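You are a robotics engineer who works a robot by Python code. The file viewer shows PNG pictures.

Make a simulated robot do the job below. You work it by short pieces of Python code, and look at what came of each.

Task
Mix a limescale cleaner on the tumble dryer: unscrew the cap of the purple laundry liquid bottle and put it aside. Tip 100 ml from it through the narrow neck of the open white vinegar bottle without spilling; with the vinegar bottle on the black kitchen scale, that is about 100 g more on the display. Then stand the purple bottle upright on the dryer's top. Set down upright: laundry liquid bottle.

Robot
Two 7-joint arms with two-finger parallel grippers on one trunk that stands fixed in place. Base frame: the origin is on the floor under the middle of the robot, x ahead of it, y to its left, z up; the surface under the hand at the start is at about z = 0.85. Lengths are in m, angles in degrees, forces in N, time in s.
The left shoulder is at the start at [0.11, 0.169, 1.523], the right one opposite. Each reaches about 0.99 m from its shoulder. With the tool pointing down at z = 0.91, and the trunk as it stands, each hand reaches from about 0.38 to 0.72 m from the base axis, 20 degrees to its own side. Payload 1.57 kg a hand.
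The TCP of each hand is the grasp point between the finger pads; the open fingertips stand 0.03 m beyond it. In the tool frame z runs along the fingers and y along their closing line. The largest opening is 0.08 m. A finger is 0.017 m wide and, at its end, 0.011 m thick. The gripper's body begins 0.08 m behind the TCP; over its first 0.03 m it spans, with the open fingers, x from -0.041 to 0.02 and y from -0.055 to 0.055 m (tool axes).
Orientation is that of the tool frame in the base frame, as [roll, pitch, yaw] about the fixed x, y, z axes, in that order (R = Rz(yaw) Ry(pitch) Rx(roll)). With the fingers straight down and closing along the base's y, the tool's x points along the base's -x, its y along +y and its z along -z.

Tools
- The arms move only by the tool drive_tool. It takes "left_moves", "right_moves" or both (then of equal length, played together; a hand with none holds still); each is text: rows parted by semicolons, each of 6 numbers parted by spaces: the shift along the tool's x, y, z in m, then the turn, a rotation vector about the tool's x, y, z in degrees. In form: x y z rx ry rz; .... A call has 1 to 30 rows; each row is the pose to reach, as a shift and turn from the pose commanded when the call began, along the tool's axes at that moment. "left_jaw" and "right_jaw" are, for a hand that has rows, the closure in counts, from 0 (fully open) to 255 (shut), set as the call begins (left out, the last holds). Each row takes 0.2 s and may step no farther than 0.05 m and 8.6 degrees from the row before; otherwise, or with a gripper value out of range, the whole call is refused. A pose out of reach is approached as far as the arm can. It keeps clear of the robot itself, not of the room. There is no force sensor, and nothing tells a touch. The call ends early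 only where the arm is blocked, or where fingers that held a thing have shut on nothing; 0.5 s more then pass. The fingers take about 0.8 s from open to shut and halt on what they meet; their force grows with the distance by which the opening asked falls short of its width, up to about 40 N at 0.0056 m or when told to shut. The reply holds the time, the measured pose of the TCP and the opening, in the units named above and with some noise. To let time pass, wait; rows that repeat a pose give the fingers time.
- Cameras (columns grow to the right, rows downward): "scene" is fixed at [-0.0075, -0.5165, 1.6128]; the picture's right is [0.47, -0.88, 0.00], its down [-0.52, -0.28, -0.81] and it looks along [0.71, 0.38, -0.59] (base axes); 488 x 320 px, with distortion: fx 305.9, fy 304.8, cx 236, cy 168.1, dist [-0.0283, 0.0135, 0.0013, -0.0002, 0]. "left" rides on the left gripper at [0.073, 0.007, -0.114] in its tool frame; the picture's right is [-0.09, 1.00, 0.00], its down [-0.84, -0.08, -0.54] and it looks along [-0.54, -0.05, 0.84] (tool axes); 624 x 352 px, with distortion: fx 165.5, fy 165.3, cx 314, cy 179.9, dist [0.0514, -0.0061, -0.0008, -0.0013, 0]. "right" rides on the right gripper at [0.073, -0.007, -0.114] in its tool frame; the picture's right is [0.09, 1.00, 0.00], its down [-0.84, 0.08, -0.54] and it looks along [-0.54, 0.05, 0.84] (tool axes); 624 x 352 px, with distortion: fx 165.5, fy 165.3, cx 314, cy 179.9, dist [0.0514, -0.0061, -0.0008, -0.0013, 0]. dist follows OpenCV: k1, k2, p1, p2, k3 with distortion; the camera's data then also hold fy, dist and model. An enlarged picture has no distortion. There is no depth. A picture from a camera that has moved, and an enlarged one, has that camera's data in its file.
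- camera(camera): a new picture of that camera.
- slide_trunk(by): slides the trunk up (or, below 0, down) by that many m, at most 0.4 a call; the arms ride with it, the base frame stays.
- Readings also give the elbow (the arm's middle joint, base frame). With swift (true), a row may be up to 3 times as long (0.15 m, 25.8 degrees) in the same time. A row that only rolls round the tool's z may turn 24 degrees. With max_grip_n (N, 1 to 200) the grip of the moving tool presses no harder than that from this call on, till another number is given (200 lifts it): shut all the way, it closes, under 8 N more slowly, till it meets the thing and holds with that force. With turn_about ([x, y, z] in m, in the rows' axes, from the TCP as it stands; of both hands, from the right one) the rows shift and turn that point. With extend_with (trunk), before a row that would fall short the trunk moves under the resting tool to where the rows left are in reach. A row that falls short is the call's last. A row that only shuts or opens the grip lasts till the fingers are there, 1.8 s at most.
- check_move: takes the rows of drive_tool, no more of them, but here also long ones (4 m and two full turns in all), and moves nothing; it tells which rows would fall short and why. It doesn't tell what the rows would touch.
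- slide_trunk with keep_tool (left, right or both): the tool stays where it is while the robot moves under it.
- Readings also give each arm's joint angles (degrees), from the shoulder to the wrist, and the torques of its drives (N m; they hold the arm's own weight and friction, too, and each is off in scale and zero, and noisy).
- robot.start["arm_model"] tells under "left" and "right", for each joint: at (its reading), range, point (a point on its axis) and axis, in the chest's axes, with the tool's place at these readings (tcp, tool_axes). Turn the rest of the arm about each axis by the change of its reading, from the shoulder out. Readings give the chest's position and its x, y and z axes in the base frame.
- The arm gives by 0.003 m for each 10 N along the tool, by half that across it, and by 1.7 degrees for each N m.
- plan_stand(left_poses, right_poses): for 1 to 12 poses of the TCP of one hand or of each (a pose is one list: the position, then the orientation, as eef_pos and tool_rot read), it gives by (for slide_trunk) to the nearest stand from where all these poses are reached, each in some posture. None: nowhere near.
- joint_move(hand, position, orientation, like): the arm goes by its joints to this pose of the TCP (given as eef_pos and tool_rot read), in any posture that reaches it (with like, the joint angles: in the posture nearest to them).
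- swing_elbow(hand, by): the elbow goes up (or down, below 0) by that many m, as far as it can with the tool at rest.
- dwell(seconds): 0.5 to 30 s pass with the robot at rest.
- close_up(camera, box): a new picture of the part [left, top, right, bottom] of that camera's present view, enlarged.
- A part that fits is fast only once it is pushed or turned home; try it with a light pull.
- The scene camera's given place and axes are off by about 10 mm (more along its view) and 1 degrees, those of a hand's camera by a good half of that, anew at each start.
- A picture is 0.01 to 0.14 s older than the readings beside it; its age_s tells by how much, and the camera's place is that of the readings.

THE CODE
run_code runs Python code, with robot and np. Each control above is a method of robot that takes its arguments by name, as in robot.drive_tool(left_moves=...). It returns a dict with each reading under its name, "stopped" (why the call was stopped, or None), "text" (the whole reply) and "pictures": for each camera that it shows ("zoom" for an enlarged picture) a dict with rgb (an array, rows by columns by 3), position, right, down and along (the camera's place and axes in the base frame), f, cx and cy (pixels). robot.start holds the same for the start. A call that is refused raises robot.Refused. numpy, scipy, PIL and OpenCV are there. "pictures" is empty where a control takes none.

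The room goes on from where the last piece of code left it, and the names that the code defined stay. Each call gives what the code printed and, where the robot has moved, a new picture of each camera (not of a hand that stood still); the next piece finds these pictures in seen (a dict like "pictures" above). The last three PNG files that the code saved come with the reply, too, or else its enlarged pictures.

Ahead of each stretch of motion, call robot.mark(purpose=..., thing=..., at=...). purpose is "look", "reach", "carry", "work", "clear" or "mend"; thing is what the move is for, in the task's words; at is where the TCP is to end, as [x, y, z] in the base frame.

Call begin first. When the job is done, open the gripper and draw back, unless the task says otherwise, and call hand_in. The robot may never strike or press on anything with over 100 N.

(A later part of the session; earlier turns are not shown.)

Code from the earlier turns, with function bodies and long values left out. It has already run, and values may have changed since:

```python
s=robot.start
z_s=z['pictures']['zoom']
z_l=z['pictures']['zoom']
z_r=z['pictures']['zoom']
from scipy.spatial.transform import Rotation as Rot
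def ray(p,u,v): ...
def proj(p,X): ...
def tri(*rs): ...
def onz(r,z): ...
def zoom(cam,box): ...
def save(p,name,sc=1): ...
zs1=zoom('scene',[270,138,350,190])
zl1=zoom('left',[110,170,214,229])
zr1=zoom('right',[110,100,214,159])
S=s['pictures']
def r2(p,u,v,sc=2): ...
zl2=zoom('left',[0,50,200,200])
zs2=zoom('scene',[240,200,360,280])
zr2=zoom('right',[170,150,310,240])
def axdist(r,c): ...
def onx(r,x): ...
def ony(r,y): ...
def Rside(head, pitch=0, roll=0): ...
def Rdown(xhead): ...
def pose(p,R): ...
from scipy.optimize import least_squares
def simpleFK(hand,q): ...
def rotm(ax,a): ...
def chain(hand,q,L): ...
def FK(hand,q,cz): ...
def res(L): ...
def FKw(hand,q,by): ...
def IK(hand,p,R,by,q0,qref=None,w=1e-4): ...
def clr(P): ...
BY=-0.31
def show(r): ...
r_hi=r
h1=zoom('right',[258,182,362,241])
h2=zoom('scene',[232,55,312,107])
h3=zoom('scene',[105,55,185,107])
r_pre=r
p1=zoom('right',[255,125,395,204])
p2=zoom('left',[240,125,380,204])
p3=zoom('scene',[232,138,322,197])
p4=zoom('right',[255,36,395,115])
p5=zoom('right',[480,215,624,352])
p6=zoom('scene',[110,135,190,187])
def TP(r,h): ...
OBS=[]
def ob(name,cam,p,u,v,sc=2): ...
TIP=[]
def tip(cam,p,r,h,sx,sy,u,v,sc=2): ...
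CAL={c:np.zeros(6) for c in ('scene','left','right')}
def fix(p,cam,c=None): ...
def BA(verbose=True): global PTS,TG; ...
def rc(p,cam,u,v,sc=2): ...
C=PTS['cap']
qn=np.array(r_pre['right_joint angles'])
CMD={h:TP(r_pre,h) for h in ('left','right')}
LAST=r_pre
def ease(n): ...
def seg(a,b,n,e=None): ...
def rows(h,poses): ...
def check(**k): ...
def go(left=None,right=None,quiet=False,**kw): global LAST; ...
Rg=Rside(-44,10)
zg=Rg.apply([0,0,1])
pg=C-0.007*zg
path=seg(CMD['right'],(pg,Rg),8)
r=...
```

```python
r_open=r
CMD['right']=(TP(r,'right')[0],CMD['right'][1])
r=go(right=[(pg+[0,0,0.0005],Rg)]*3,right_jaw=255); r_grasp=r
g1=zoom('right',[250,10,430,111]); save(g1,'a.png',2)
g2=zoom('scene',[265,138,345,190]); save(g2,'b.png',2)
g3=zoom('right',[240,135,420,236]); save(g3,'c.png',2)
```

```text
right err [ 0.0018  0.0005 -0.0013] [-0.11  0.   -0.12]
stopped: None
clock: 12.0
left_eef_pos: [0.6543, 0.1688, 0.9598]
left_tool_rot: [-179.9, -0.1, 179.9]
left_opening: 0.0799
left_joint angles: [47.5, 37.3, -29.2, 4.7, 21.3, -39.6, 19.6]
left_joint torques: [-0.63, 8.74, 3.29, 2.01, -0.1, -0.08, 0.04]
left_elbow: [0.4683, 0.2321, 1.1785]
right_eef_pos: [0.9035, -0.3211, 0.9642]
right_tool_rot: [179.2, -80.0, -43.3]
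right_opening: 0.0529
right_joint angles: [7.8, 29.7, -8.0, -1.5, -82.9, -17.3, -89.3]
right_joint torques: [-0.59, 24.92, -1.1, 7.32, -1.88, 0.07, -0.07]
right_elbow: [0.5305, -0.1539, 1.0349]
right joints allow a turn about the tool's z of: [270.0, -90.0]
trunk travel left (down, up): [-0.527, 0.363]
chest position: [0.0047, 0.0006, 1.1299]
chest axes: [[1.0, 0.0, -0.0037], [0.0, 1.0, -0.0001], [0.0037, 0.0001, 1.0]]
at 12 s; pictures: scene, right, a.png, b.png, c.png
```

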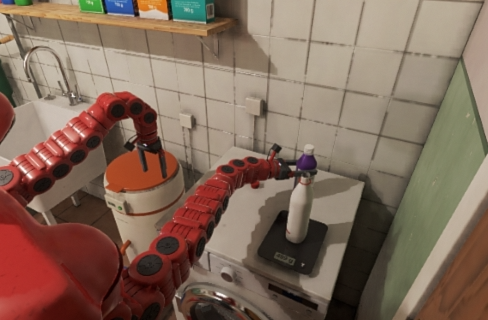

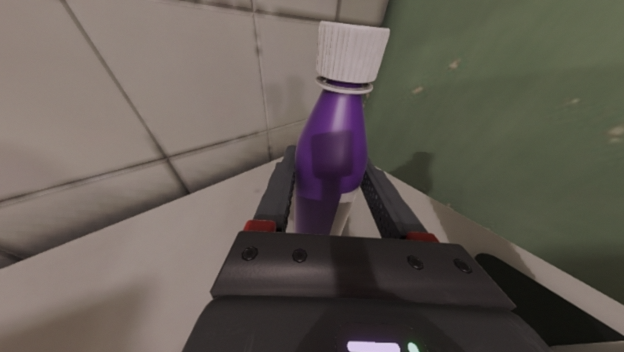

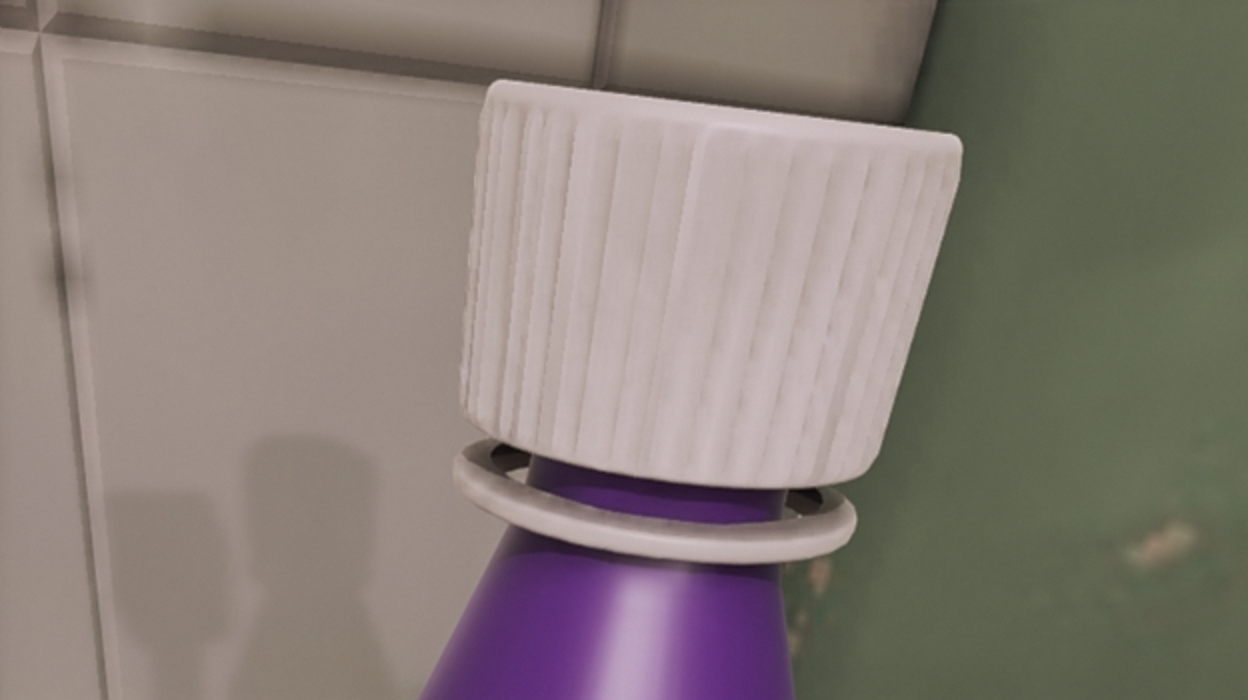

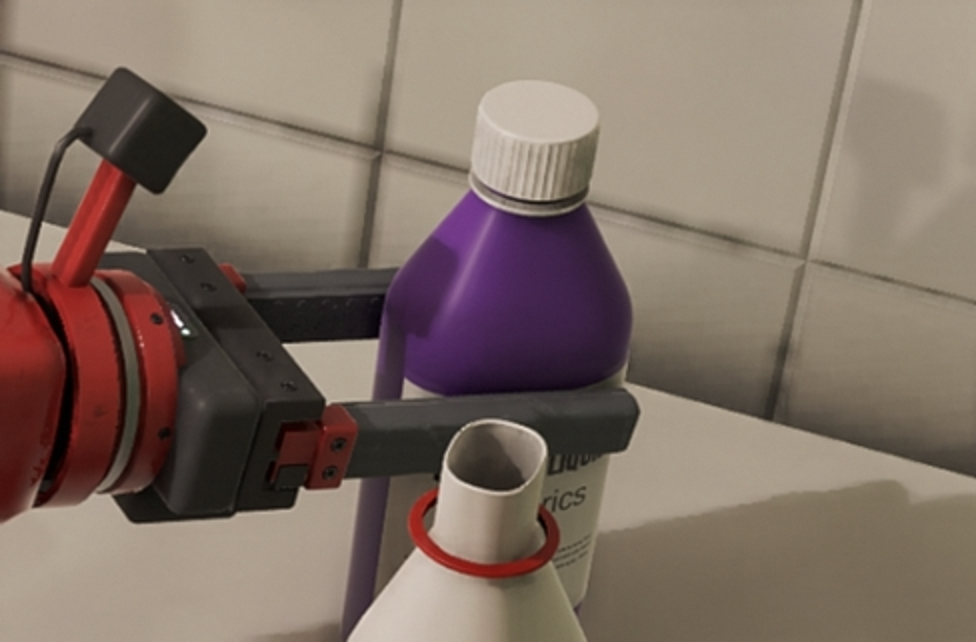

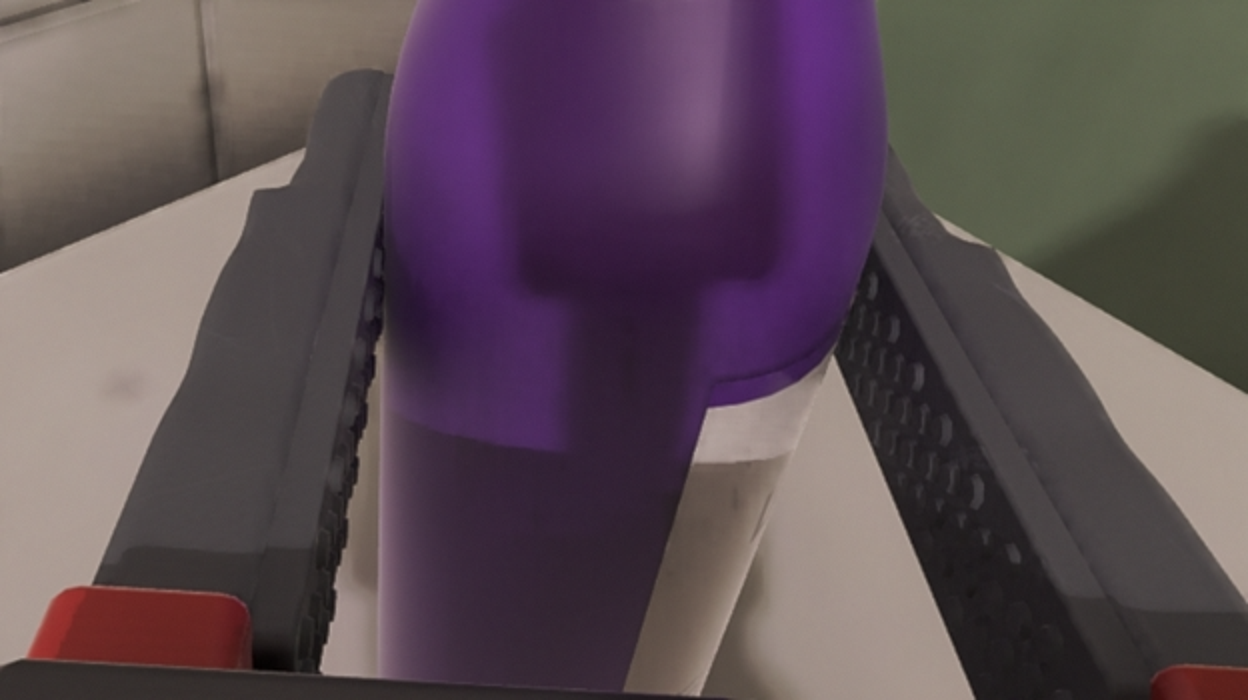

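```python
# cap in the right tool frame
X,e=tri(rc(g1,'right',726,107),rc(g2,'scene',538,112)); print(X,e)
t,R=TP(r_grasp,'right'); CAPT=R.inv().apply(X-t); AXT=R.inv().apply([0,0,1]); print(CAPT,AXT)
BY2=-0.11
UC=np.array([0.642,-0.085,1.09])
Ru=Rside(-15,10); pu=UC-Ru.apply(CAPT)
for ref in ([20,10,-20,20,-90,-15,-110],[40,15,-33,15,-90,-15,-110],[0,5,-10,22,-90,-15,-110]):
    q,e,er=IK('right',pu,Ru,BY2,ref); P=FKw('right',q,BY2)[0]; print(q.round(1),round(e,4),clr(P),P[[5,9,12]].ravel())
for z in (1.10,1.14):
    ql,e,er=IK('left',np.r_[UC[:2],z],Rdown(180),BY2,s['left_joint angles']); PL=FKw('left',ql,BY2)[0]; print(ql.round(1),e,er,np.linalg.norm(P[:-1,None]-PL[None,:-1],axis=2).min())
robot.mark(purpose='carry',thing='purple laundry liquid bottle',at=[float(a) for a in pu])
r=robot.slide_trunk(by=BY2-BY); show(r); r_lift=r
```

```text
[ 0.9065 -0.3229  1.051 ] [0.00048135575571241895, 0.0004813557557122742]
[ 0.0861 -0.0005 -0.0117] [ 0.9848  0.0024 -0.1736]
[ -17.4    0.6  -20.4   28.4  -73.9  -11.2 -151.2] 0.0 (np.float64(0.18), np.float64(0.369)) [ 0.1136 -0.1486  1.0983  0.2147 -0.0185  0.9936  0.3767 -0.0201  1.0407]
[  -9.    -0.5  -30.8   27.3  -84.2   -6.3 -158.1] 0.0 (np.float64(0.18), np.float64(0.369)) [ 0.1054 -0.141   1.1028  0.2111  0.0087  1.0281  0.3775 -0.0171  1.0447]
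[ -23.     0.9  -12.8   28.9  -67.1  -14.6 -145.2] 0.0 (np.float64(0.18), np.float64(0.369)) [ 0.1172 -0.1544  1.0962  0.2217 -0.044   0.9756  0.3764 -0.023   1.0384]
[  6.   34.7 -20.8   2.4   9.9 -36.6  38. ] 1.0675135545633765e-05 0.0036727156333493053 0.27373518834499655
[  2.4  36.2 -18.1   2.2  11.9 -37.9  37.1] 1.3933859150803201e-05 0.004957003037795831 0.30744369324608983
clock: 15.3
left_eef_pos: [0.6548, 0.1692, 1.1593]
left_tool_rot: [-179.9, -0.2, 179.9]
left_opening: 0.0799
left_joint angles: [47.6, 37.3, -29.2, 4.6, 21.5, -39.6, 19.6]
left_joint torques: [-0.06, 9.01, 3.5, 2.1, -0.1, -0.05, 0.06]
left_elbow: [0.4673, 0.2329, 1.3779]
right_eef_pos: [0.9022, -0.3203, 1.1645]
right_tool_rot: [179.0, -79.8, -42.9]
right_opening: 0.0529
right_joint angles: [8.7, 29.5, -8.6, -1.1, -82.3, -17.4, -90.4]
right_joint torques: [0.0, 32.44, -0.95, 12.1, -2.4, -0.04, -0.03]
right_elbow: [0.5287, -0.156, 1.2361]
trunk travel left (down, up): [-0.727, 0.163]
chest position: [0.0048, -0.0003, 1.3274]
chest axes: [[1.0, -0.0001, -0.0042], [0.0001, 1.0, -0.0001], [0.0042, 0.0001, 1.0]]
at 15 s; pictures: scene, right, left
```

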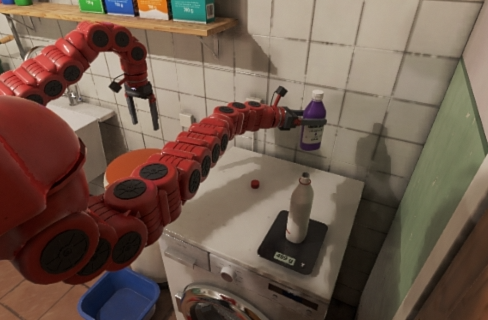

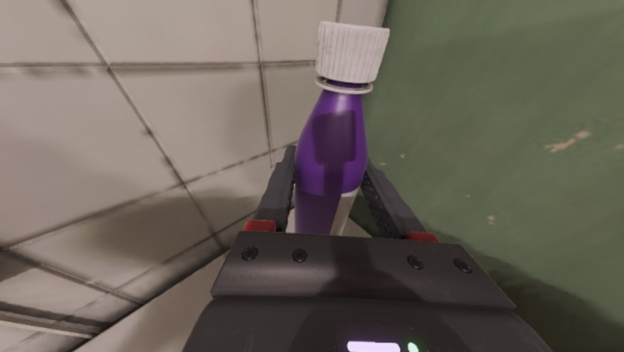

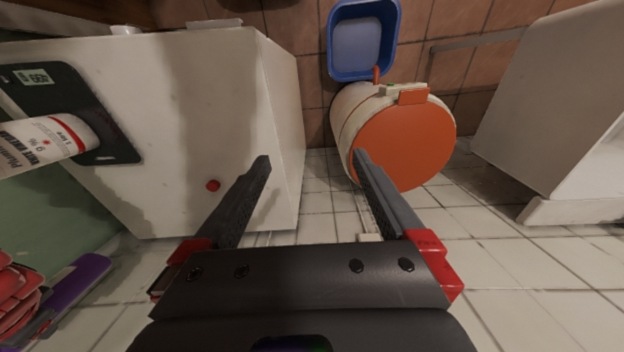

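```python
CMD={h:TP(r_lift,h) for h in ('left','right')}
UC=np.array([0.645,-0.10,1.078])
HU=-25
Ru=Rside(HU,10); pu=UC-Ru.apply(CAPT)
N=24
pathR=seg(CMD['right'],(pu,Ru),17); pathR+= [pathR[-1]]*(N-17)
def trap(n,a=0.25):
    v=np.minimum(1,np.minimum(np.arange(n)+0.5,n-np.arange(n)-0.5)/(a*n)); return np.cumsum(v)/v.sum()
eT=np.r_[np.zeros(6),ease(N-6)]; eR=trap(N,0.15)
pl0=CMD['left'][0]; pl1=np.r_[UC[:2],1.14]
PRE=190
pathL=[(pl0+(pl1-pl0)*np.array([a,a,a**3]),Rdown(180-PRE*b)) for a,b in zip(eT,eR)]
def handpts(p,R,op):
    pts=[([0,sy*(op/2+0.006),z],0.012) for sy in(-1,1) for z in np.arange(-0.08,0.025,0.01)]
    pts+=[([x,y,-0.10],0.025) for x in(-0.02,0) for y in(-0.035,0,0.035)]+[([0.08,0,-0.125],0.03),([0,0,-0.14],0.04),([0,0,-0.18],0.05)]
    return np.array([np.r_[p+R.apply(a),b] for a,b in pts])
def armpts(h,q,by,op):
    P,R=FKw(h,q,by); return np.r_[np.c_[P[2:-2],np.full(len(P)-4,0.06)],handpts(P[-1],Rot.from_matrix(R),op)]
def gap(A,B): return (np.linalg.norm(A[:,None,:3]-B[None,:,:3],axis=2)-A[:,None,3]-B[None,:,3]).min()
qr=np.array(r_lift['right_joint angles']); ql=np.array(r_lift['left_joint angles'])
for i in range(0,N):
    qr,e1,_=IK('right',*pathR[i],BY2,qr,qr+[0,0,0,1.5,0,0,0]); ql,e2,_=IK('left',*pathL[i],BY2,ql)
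    if i%2: print(i,qr.round(0),ql.round(0),round(e1,4),round(e2,4),round(gap(armpts('right',qr,BY2,0.053),armpts('left',ql,BY2,0.06)),3),clr(FKw('right',qr,BY2)[0]))
def rows(h,poses):
    p0,R0=CMD[h]; out=[]; prev=np.zeros(3)
    for p,R in poses:
        rv=(R0.inv()*R).as_rotvec(degrees=True); n=np.linalg.norm(rv)
        if n>1e-6:
            alt=rv-360*rv/n
            if np.linalg.norm(alt-prev)<np.linalg.norm(rv-prev): rv=alt
        prev=rv
        out.append(' '.join('%.5f'%v for v in np.r_[R0.inv().apply(p-p0),rv]))
    return '; '.join(out)
check(left=pathL,right=pathR)
```

```text
1 [ 16.  27. -14.   2. -81. -19. -98.] [ 50.  37. -30.   5.  21. -39.  15.] 0.0 0.0058 0.193 (np.float64(0.336), np.float64(0.215))
3 [  24.   23.  -21.    7.  -86.  -19. -108.] [ 50.  37. -30.   5.  21. -39.  -1.] 0.0 0.0058 0.184 (np.float64(0.313), np.float64(0.21))
5 [  25.   17.  -26.   11.  -95.  -18. -118.] [ 50.  37. -30.   5.  21. -39. -19.] 0.0 0.0058 0.173 (np.float64(0.273), np.float64(0.214))
7 [  20.   11.  -28.   16. -102.  -15. -127.] [ 49.  37. -31.   5.  21. -39. -37.] 0.0 0.0058 0.155 (np.float64(0.254), np.float64(0.238))
9 [  11.    7.  -29.   20. -105.  -13. -132.] [ 47.  37. -31.   5.  21. -39. -53.] 0.0 0.0058 0.139 (np.float64(0.231), np.float64(0.277))
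11 [   2.    4.  -28.   23. -106.  -12. -131.] [ 42.  37. -30.   5.  21. -39. -68.] 0.0 0.0053 0.124 (np.float64(0.203), np.float64(0.318))
13 [  -6.    2.  -27.   24. -107.  -11. -128.] [ 35.  37. -29.   4.  20. -39. -83.] 0.0 0.0039 0.111 (np.float64(0.181), np.float64(0.352))
15 [ -10.    2.  -26.   25. -107.  -12. -125.] [ 25.  37. -26.   4.  18. -39. -99.] 0.0 0.0008 0.084 (np.float64(0.17), np.float64(0.37))
17 [ -11.    2.  -25.   25. -106.  -12. -125.] [  15.   37.  -22.    3.   16.  -39. -116.] 0.0 0.0 0.067 (np.float64(0.168), np.float64(0.373))
19 [ -12.    2.  -25.   25. -105.  -12. -125.] [   5.   36.  -19.    2.   13.  -38. -133.] 0.0 0.0 0.063 (np.float64(0.168), np.float64(0.373))
21 [ -12.    2.  -24.   25. -104.  -12. -126.] [  -2.   36.  -15.    2.   10.  -38. -149.] 0.0 0.0 0.068 (np.float64(0.168), np.float64(0.373))
23 [ -13.    2.  -23.   25. -103.  -12. -126.] [  -5.   36.  -14.    2.    9.  -38. -154.] 0.0 0.0 0.071 (np.float64(0.168), np.float64(0.373))
every row is in reach
at 15 s; pictures: scene
```

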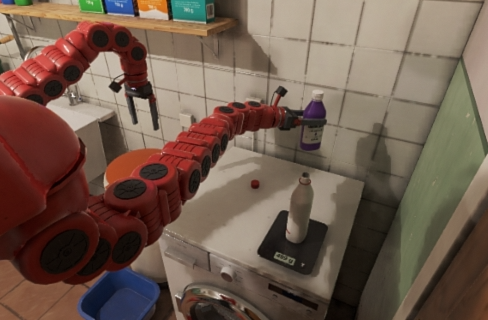

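```python
N=28; PRE=198
pathR=seg(CMD['right'],(pu,Ru),20); pathR+= [pathR[-1]]*(N-20)
eT=np.r_[np.zeros(5),ease(N-5)]; eR=trap(N,0.14)
pl1=np.r_[UC[:2],1.13]
pathL=[(pl0+(pl1-pl0)*np.array([a,a,b]),Rdown(180-PRE*b)) for a,b in zip(eT,eR)]
if 'every row' in check(left=pathL,right=pathR):
    r=go(left=pathL,right=pathR,left_jaw=70); r_un=r
    u1=zoom('right',[250,0,430,101]); save(u1,'a.png',2)
    uv=proj(fix(S['scene'],'scene'),UC)[0]; u2=zoom('scene',[uv[0]-40,uv[1]-30,uv[0]+40,uv[1]+22]); save(u2,'b.png',2)
    u3=zoom('left',[240,115,380,194]); save(u3,'c.png',2)
```

```text
every row is in reach
left err [-0.0024 -0.0005  0.0024] [ 0.2  0.1 -0. ]
right err [ 0.0019  0.0002 -0.0009] [0.02 0.4  0.23]
stopped: None
clock: 22.1
left_eef_pos: [0.6426, -0.1005, 1.1324]
left_tool_rot: [-179.8, -0.1, -18.0]
left_opening: 0.0582
left_joint angles: [-3.6, 36.2, -15.2, 1.6, 9.7, -37.4, -161.6]
left_joint torques: [-0.4, 13.03, 1.79, 1.99, -0.04, 0.05, 0.07]
left_elbow: [0.4807, 0.0105, 1.3654]
right_eef_pos: [0.6436, -0.0989, 0.9903]
right_tool_rot: [-178.6, -80.4, -26.4]
right_opening: 0.0529
right_joint angles: [-7.8, 1.1, -28.0, 24.4, -114.0, -10.4, -121.9]
right_joint torques: [-0.31, 17.77, -5.13, 7.17, -1.28, 2.25, -0.09]
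right_elbow: [0.2205, 0.013, 1.0132]
left joints allow a turn about the tool's z of: [10.0, -330.0]
right joints allow a turn about the tool's z of: [290.0, -70.0]
trunk travel left (down, up): [-0.727, 0.163]
chest position: [0.0039, -0.0009, 1.3217]
chest axes: [[1.0, 0.0, -0.003], [0.0, 1.0, 0.0001], [0.003, -0.0001, 1.0]]
at 22 s; pictures: scene, right, left, a.png, b.png, c.png
```

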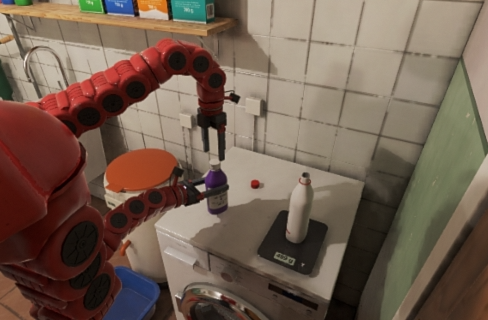

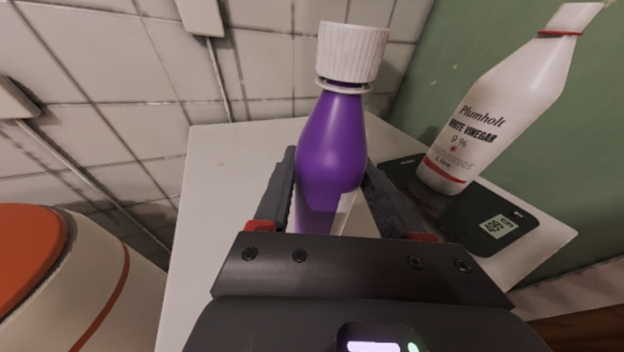

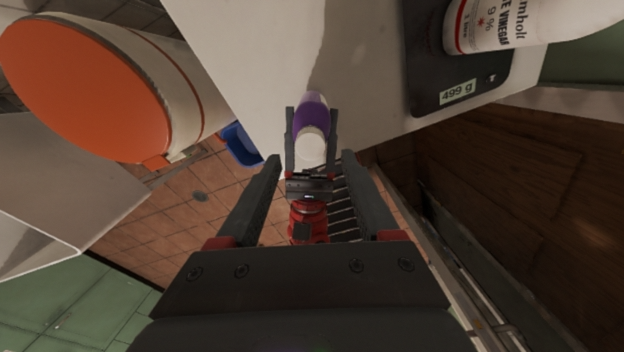

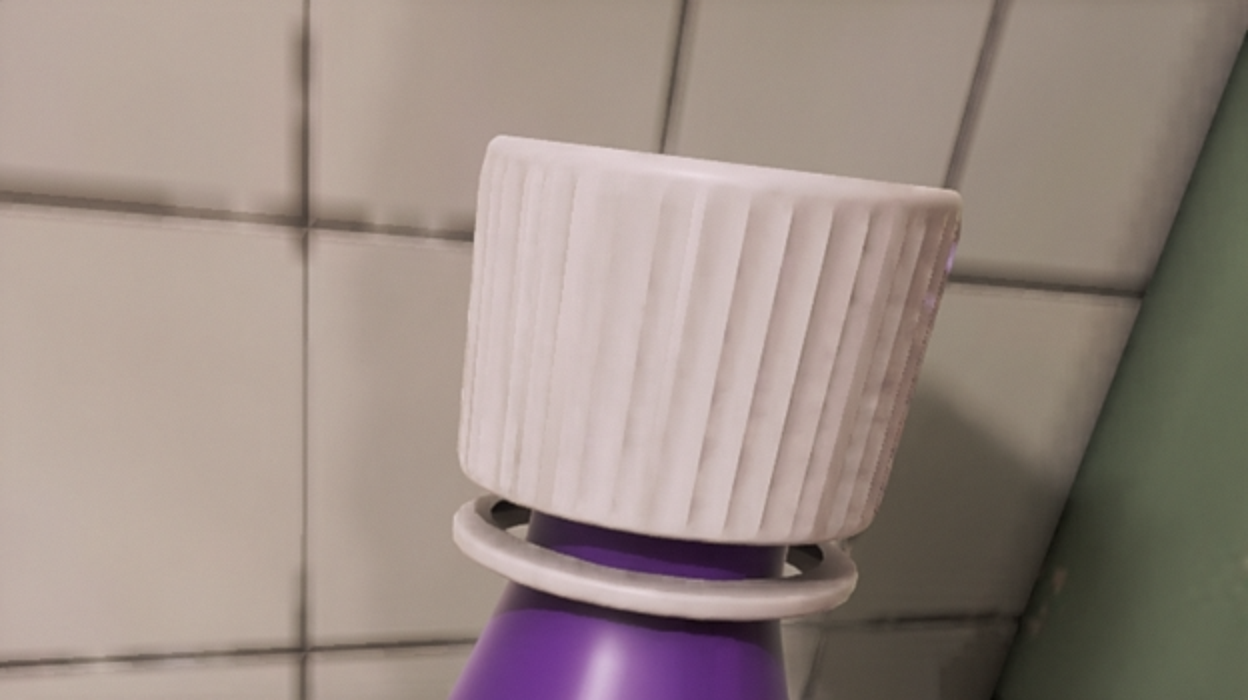

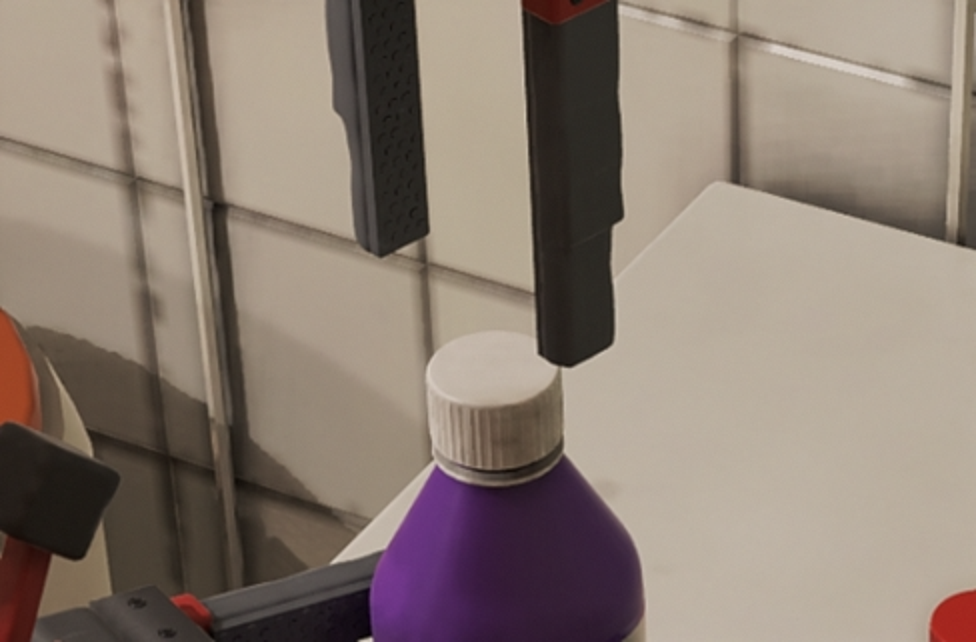

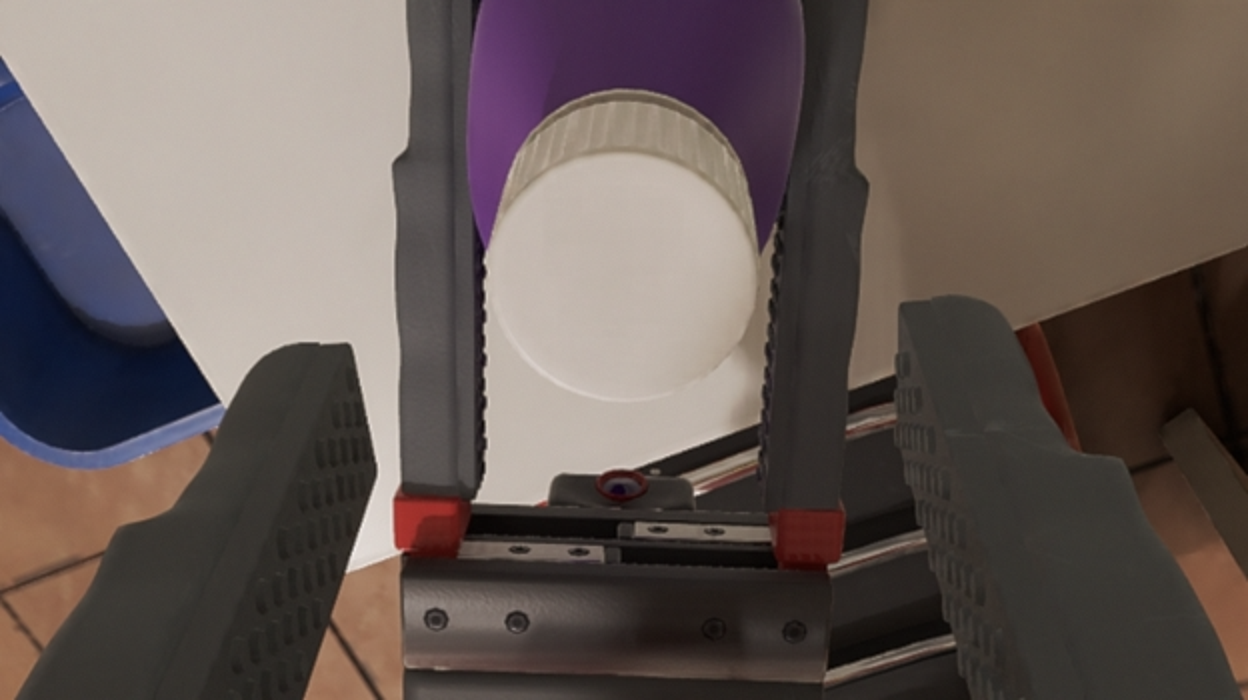

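```python
X,e=tri(rc(u1,'right',726,163),rc(u2,'scene',494,369),rc(u3,'left',623,275)); print(X,e)
t,R=TP(r_un,'right'); print(t+R.apply(CAPT),R.apply(AXT))
uv=proj(fix(u2,'scene'),[TP(r_un,'left')[0]+TP(r_un,'left')[1].apply([sx*0.0081,sy*0.030,0.0291]) for sx in(1,-1) for sy in (1,-1)]); print(uv*2+.5)
u4=zoom('right',[490,0,624,76]); save(u4,'a.png',2)
u5=zoom('right',[410,120,590,250]); save(u5,'b.png',2)
u6=zoom('left',[400,0,580,120]); save(u6,'c.png',2)
```

```text
[ 0.6482 -0.1002  1.0776] [0.001000148121019292, 0.0009790949900806234, 0.0006544110668569091]
[ 0.6462 -0.0999  1.0771] [-0.0091 -0.0029  1.    ]
[[586.6806 327.2664]
 [426.4744 231.5946]
 [536.96   353.9843]
 [377.0321 256.3833]]
at 22 s; pictures: a.png, b.png, c.png
```

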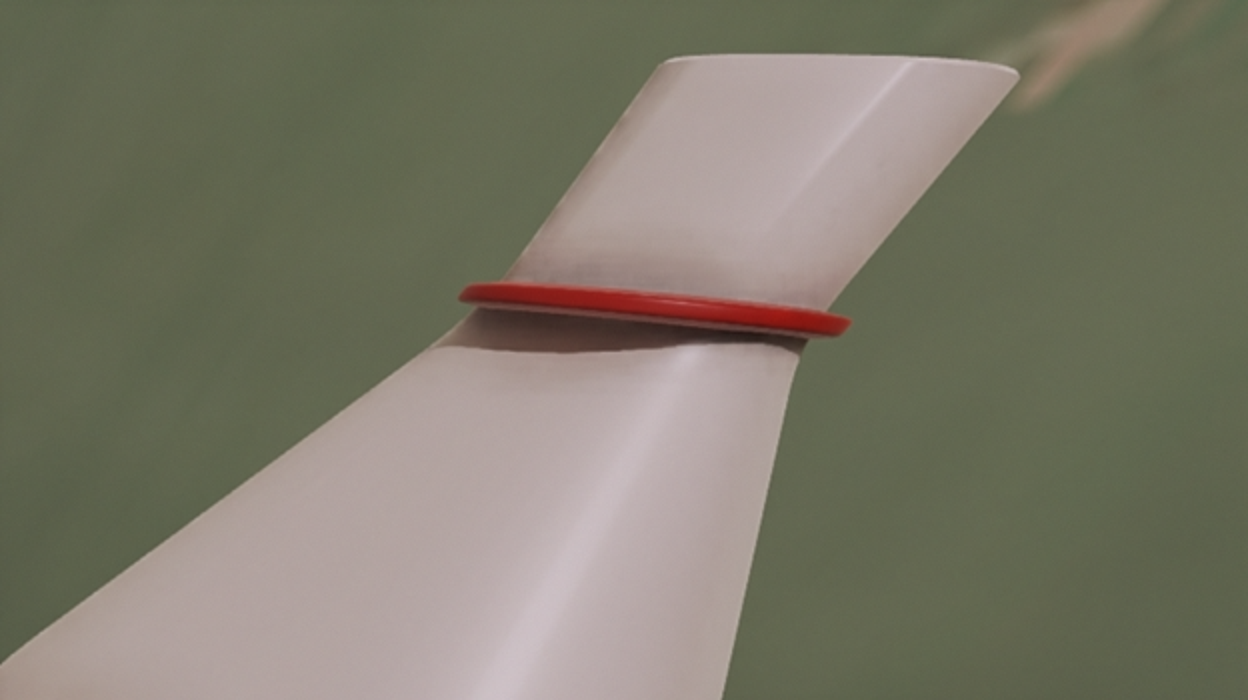

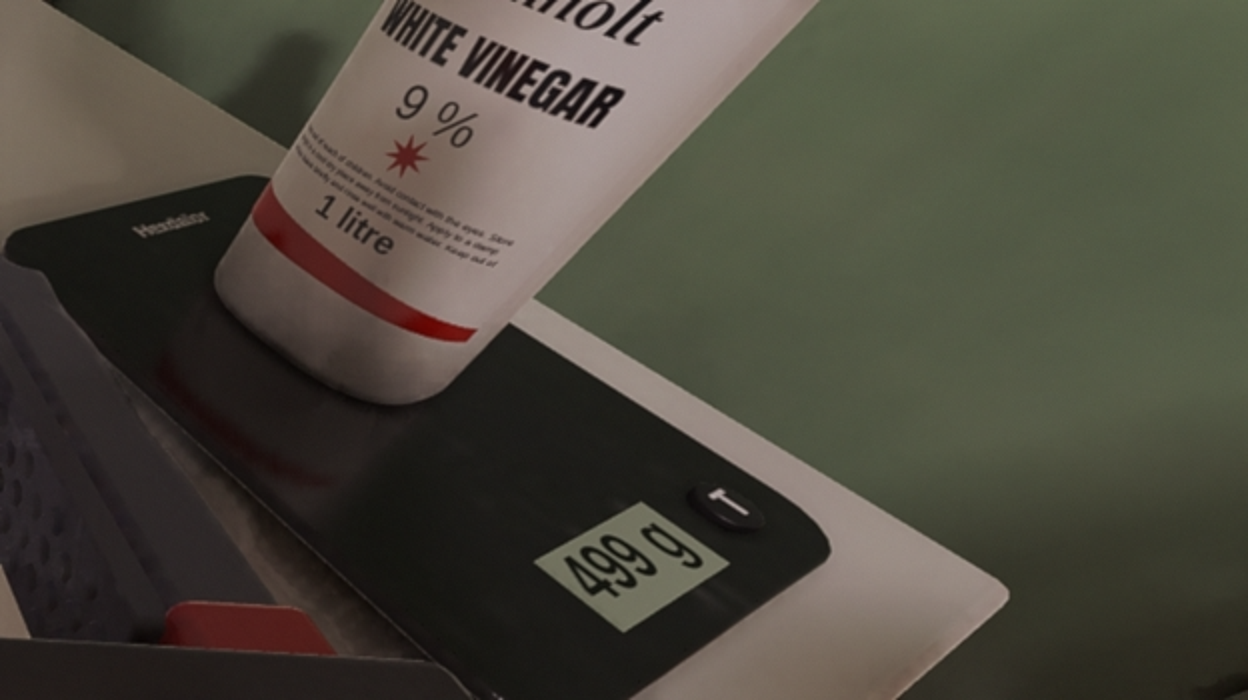

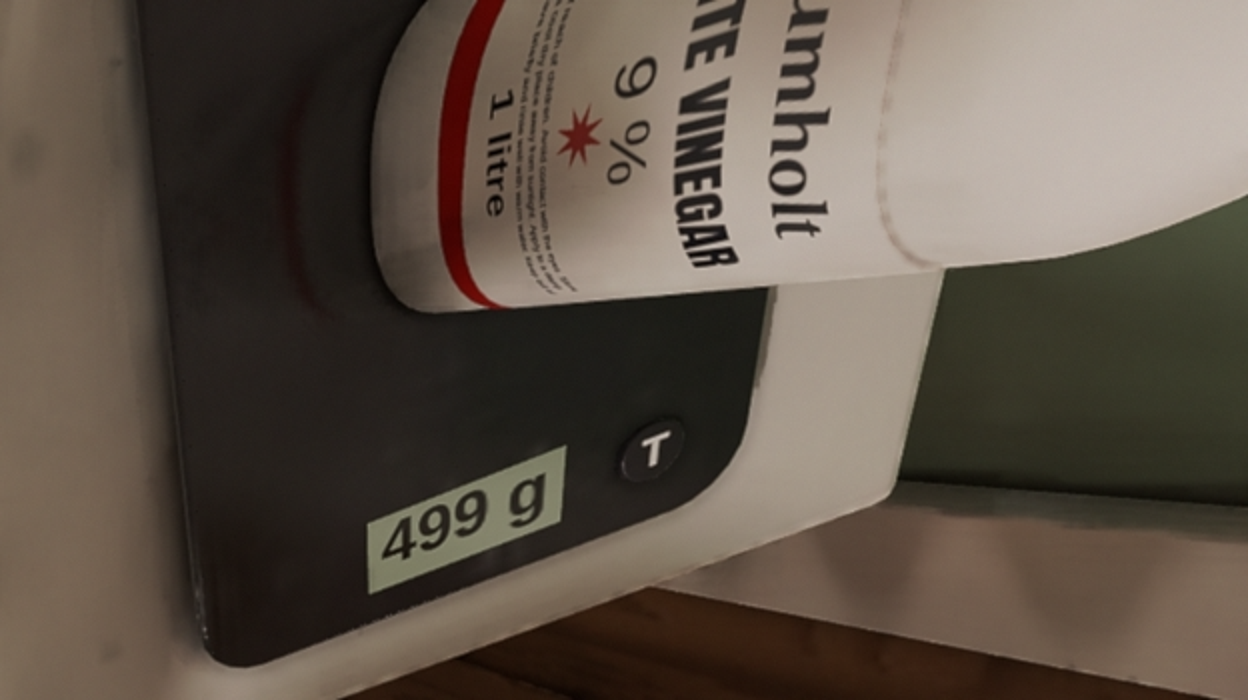

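```python
for a in [('right',u1,726,163),('scene',u2,494,369),('left',u3,623,275)]: ob('cap2',*a)
ob('mouth','right',u4,836,68)
ob('star','right',u5,406,156); ob('star','left',u6,579,135)
for n,a,b in [('dTL',(535,563),(367,522)),('dTR',(641,502),(567,446)),('dBR',(730,563),(561,520)),('dBL',(624,632),(369,594)),('FR',(1009,593),(891,497))]:
    ob(n,'right',u5,*a); ob(n,'left',u6,*b)
for a in [(1,-1,428,235),(-1,-1,379,258),(-1,1,538,353)]: tip('scene',u2,r_un,'left',*a)
for a in [(1,-1,350,343),(-1,-1,377,469),(1,1,900,303)]: tip('left',u3,r_un,'left',*a)
BA()
```

```text
scene [ 0.0004 -0.004   0.0031] [-0.0804  0.3356  0.5119]
left [ 0.0027  0.0042 -0.0038] [-0.0912  0.2658 -0.7098]
right [-0.0127  0.0062 -0.0028] [-0.0889  0.1646  0.1567]
tip [-0.0005  0.0008 -0.0012]
BR [ 1.0764 -0.5281  0.8466] [0.0013 0.001  0.0014]
FR [ 0.5081 -0.527   0.8477] [0.0008 0.0015 0.0012]
cap [ 0.9065 -0.3263  1.0504] [0.0006 0.0005 0.0005]
cap2 [ 0.6476 -0.1002  1.0781] [0.0005 0.0004 0.0005]
dBL [ 0.5524 -0.3459  0.8691] [0.0005 0.0006 0.0007]
dBR [ 0.5528 -0.4063  0.8687] [0.0005 0.0006 0.0007]
dTL [ 0.5767 -0.346   0.8685] [0.0004 0.0005 0.0007]
dTR [ 0.5766 -0.4059  0.8691] [0.0005 0.0006 0.0007]
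lBL [ 0.8793 -0.3006  0.8817] [0.0055 0.0075 0.0092]
lTL [ 0.8797 -0.3009  0.9698] [0.0006 0.0005 0.0006]
mouth [ 0.6701 -0.3754  1.1068] [0.0006 0.0005 0.0006]
red [ 0.8498 -0.1496  0.8677] [0.001  0.0006 0.0013]
star [ 0.6706 -0.3458  0.9496] [0.0004 0.0006 0.0007]
[-0.2  0.4 -0.   0.   0.5 -0.8 -0.3  0.1 -0.6 -0.1  0.  -0.  -0.4 -1.   0.1 -0.4  0.2  0.5  0.3  0.1  0.2 -0.  -0.2 -0.5 -0.   0.3  0.1  0.1 -0.2 -1.1 -0.5
  0.6 -0.6  0.4 -0.7  0.3  0.   0.6 -0.9  0.7 -0.5  0.5 -0.7 -0.2 -0.9  0.3 -0.4  0.4 -1.1  0.6  0.2 -0.1 -0.1  0.2  0.2 -0.5 -0.4  0.5  0.7  0.2  1.3 -0.7
  0.  -0.  -0.1 -0.8  0.7 -2.  -1.   0.4 -0.3 -0.1  0.3  0.3  0.5  0.9  0.2  0.3  0.8 -0.1 -0.1  0.1 -0.6 -0.9 -0.4  1.   0.7 -0.4 -0.8 -0.4 -0.2 -0.9 -0.1
  0.2  1.2  0.  -0.2 -0.4  0.2 -0.   0.1  0.7  0.6 -0.4 -0.1  0.2  0.3 -0.6 -0.1 -0.2  0.1 -0.1  0.4  0.3  0.7  0.3  0.3  0.5  0.9  0.7  0.5  2.5  0.8  2.5
  1.   2.6 -0.9 -0.5 -0.5  0.2  1.  -0.4 -0.1  0.9  0.7 -0.1  0.8 -0.2 -0.5  0.4  0.3  0.4  0.2 -0.2 -0.5  0.1 -0.1 -0.5  0.1 -1.1  0.4  0.9  0.4  0.2  0.2
 -0.7 -0.9 -2.5 -0.9 -3.4 -1.4 -2.4  0.  -0.4  0.3 -0.1  0.3  0.5  0.4  0.7 -0.6 -0.2  0.4 -1.2 -2.1  1.  -0.5 -0.1  0.3  0.3 -0.5  0.8 -1.2]
at 22 s; pictures: none, as the robot has not moved
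```

```python
def sync(h,r=None):
    r=LAST if r is None else r
    CMD[h]=(TP(r,h)[0],CMD[h][1])
sync('left')
pc=np.array([0.6472,-0.1002,1.090]); RL=Rdown(180-PRE)
robot.mark(purpose='reach',thing='cap of the purple laundry liquid bottle',at=[float(a) for a in pc])
r=go(left=seg(CMD['left'],(pc,RL),5))
if np.linalg.norm(TP(r,'left')[0]-pc)<0.003:
    r=go(left=[CMD['left']],left_jaw=255); r_cap=r
    v1=zoom('right',[250,0,430,101]); save(v1,'a.png',2)
    v2=zoom('scene',[uv0:=174,135,254,187]); save(v2,'b.png',2)
    v3=zoom('left',[240,115,380,194]); save(v3,'c.png',2)
```

```text
left err [ 0.0018  0.0004 -0.0009] [ 0.2  0.1 -0. ]
stopped: None
clock: 23.4
left_eef_pos: [0.649, -0.0998, 1.0891]
left_tool_rot: [-179.8, -0.1, -18.0]
left_opening: 0.0582
left_joint angles: [-2.0, 34.9, -16.4, 1.2, 7.9, -35.5, -161.8]
left_joint torques: [-0.17, 13.56, 1.5, 2.37, -0.16, -0.03, 0.07]
left_elbow: [0.4858, 0.0156, 1.3394]
right_eef_pos: [0.6436, -0.0989, 0.9903]
right_tool_rot: [-178.7, -80.4, -26.4]
right_opening: 0.0529
right_joint angles: [-7.8, 1.1, -28.0, 24.4, -114.0, -10.4, -121.9]
right_joint torques: [-0.85, 18.01, -4.83, 7.44, -1.27, 2.29, -0.03]
right_elbow: [0.2205, 0.013, 1.0132]
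left joints allow a turn about the tool's z of: [10.0, -330.0]
trunk travel left (down, up): [-0.722, 0.168]
chest position: [0.0039, -0.0009, 1.3217]
chest axes: [[1.0, 0.0, -0.0031], [0.0, 1.0, 0.0002], [0.0031, -0.0002, 1.0]]
left err [ 0.0012 -0.0009  0.0005] [-0.  -0.   0.1]
stopped: None
clock: 24.2
left_eef_pos: [0.6484, -0.1011, 1.0905]
left_tool_rot: [180.0, 0.0, -18.1]
left_opening: 0.0325
left_joint angles: [-2.4, 34.9, -16.1, 1.1, 7.9, -35.5, -162.0]
left_joint torques: [0.68, 15.06, 2.26, 2.63, -0.6, -0.67, 0.03]
left_elbow: [0.4858, 0.0156, 1.3394]
right_eef_pos: [0.6435, -0.0982, 0.9907]
right_tool_rot: [-180.0, -80.4, -25.0]
right_opening: 0.0529
right_joint angles: [-7.8, 1.1, -28.0, 24.4, -114.1, -10.4, -122.0]
right_joint torques: [0.88, 15.54, -4.73, 9.65, -1.2, 0.04, -0.03]
right_elbow: [0.2205, 0.013, 1.0132]
left joints allow a turn about the tool's z of: [10.0, -330.0]
trunk travel left (down, up): [-0.722, 0.168]
chest position: [0.0039, -0.0009, 1.3217]
chest axes: [[1.0, 0.0, -0.003], [0.0, 1.0, 0.0001], [0.003, -0.0001, 1.0]]
at 24 s; pictures: scene, left, a.png, b.png, c.png
```

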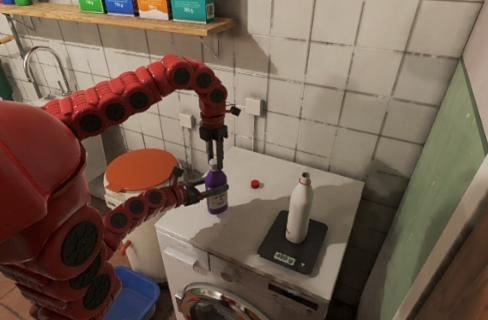

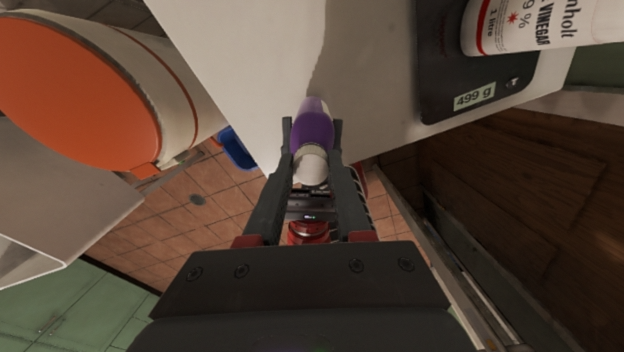

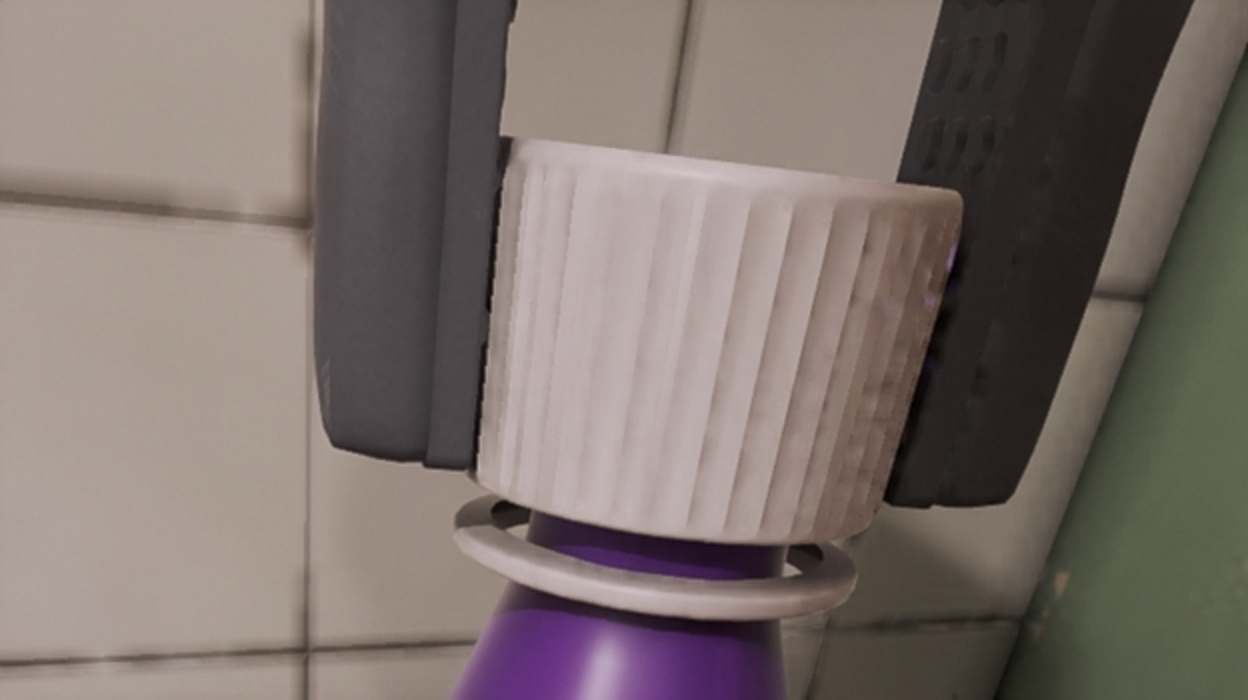

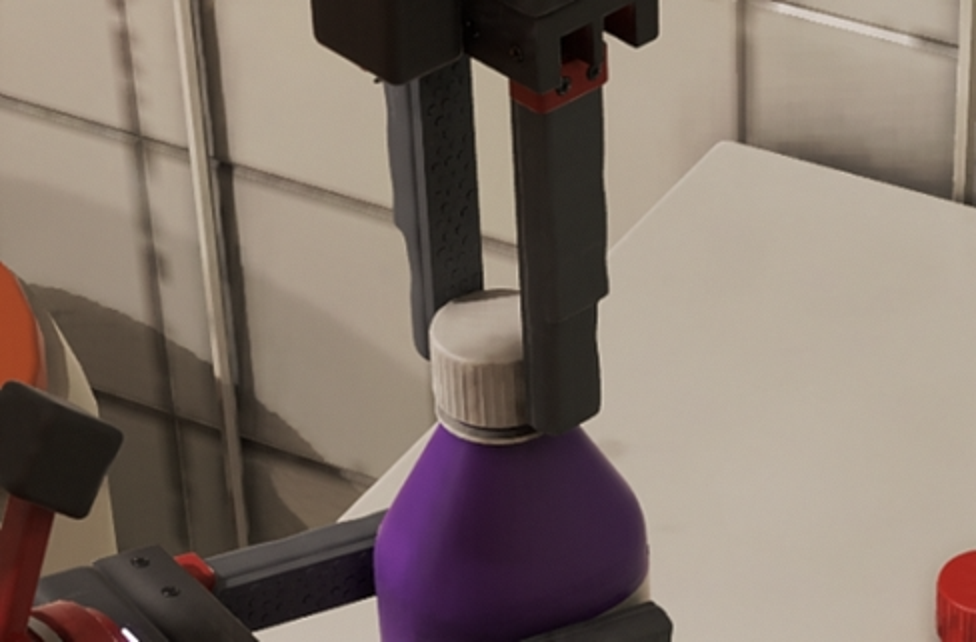

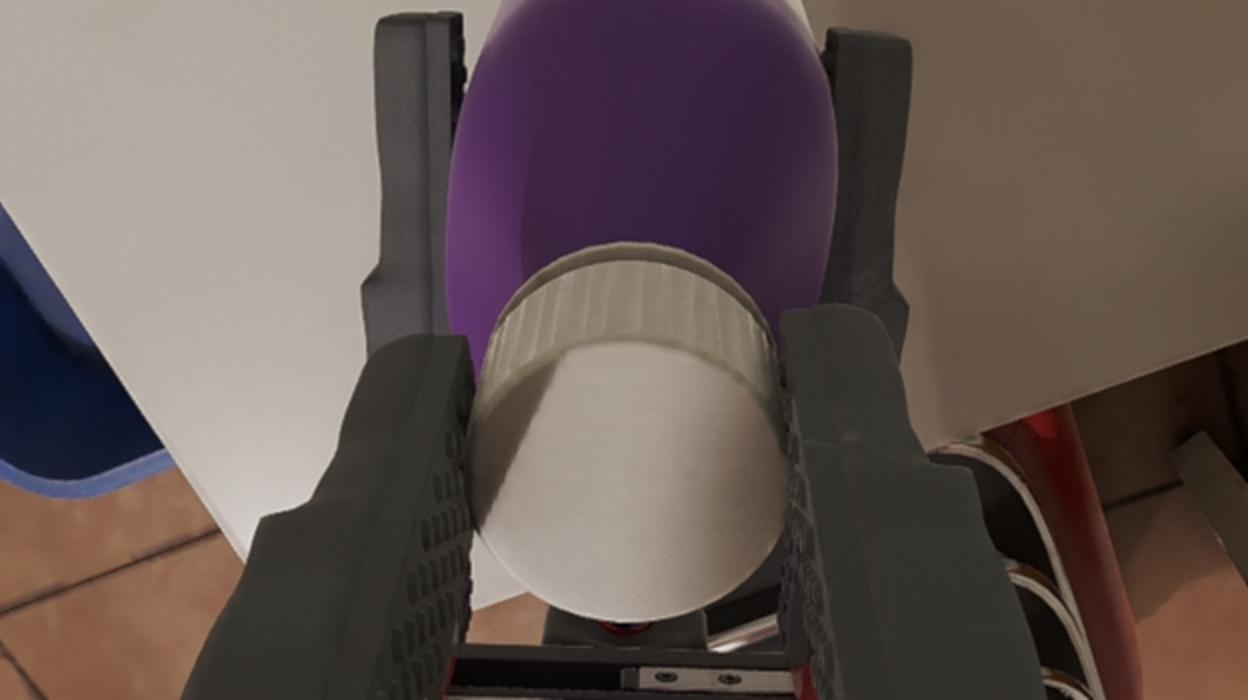

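```python
robot.mark(purpose='work',thing='unscrew the cap of the purple laundry liquid bottle',at=[float(a) for a in pc+[0,0,0.003]])
A0=180-PRE
e=trap(14,0.25)
path=[(pc+[0,0,0.0013*k],Rdown(A0+150*k)) for k in e]
try:
    r=go(left=path)
except robot.Refused as ex:
    print('refused',ex)
    e=trap(22,0.15); path=[(pc+[0,0,0.0013*k],Rdown(A0+150*k)) for k in e]; r=go(left=path)
w1=zoom('right',[250,0,430,101]); save(w1,'a.png',2)
w2=zoom('right',[240,135,420,236]); save(w2,'b.png',2)
w3=zoom('left',[240,115,380,194]); save(w3,'c.png',2)
```

```text
left err [ 0.0001  0.     -0.0015] [ 0.1  0.1 -0.4]
stopped: None
clock: 27.6
left_eef_pos: [0.6473, -0.1002, 1.0898]
left_tool_rot: [-179.9, -0.1, 132.4]
left_opening: 0.0325
left_joint angles: [-1.2, 34.3, -16.9, 1.9, 7.3, -36.1, -11.0]
left_joint torques: [0.83, 15.87, 3.73, 4.97, -1.4, 1.65, 0.03]
left_elbow: [0.4869, 0.0172, 1.3375]
right_eef_pos: [0.643, -0.0973, 0.9887]
right_tool_rot: [-179.5, -80.1, -25.2]
right_opening: 0.0529
right_joint angles: [-7.3, 1.1, -28.0, 24.2, -113.8, -10.4, -122.0]
right_joint torques: [0.45, 15.73, -4.51, 11.92, -1.49, -0.14, 0.0]
right_elbow: [0.2253, 0.0113, 1.0196]
left joints allow a turn about the tool's z of: [160.0, -180.0]
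trunk travel left (down, up): [-0.722, 0.168]
chest position: [0.0046, -0.0001, 1.325]
chest axes: [[1.0, 0.0, -0.0029], [0.0, 1.0, 0.0], [0.0029, 0.0, 1.0]]
at 28 s; pictures: scene, left, a.png, b.png, c.png
```

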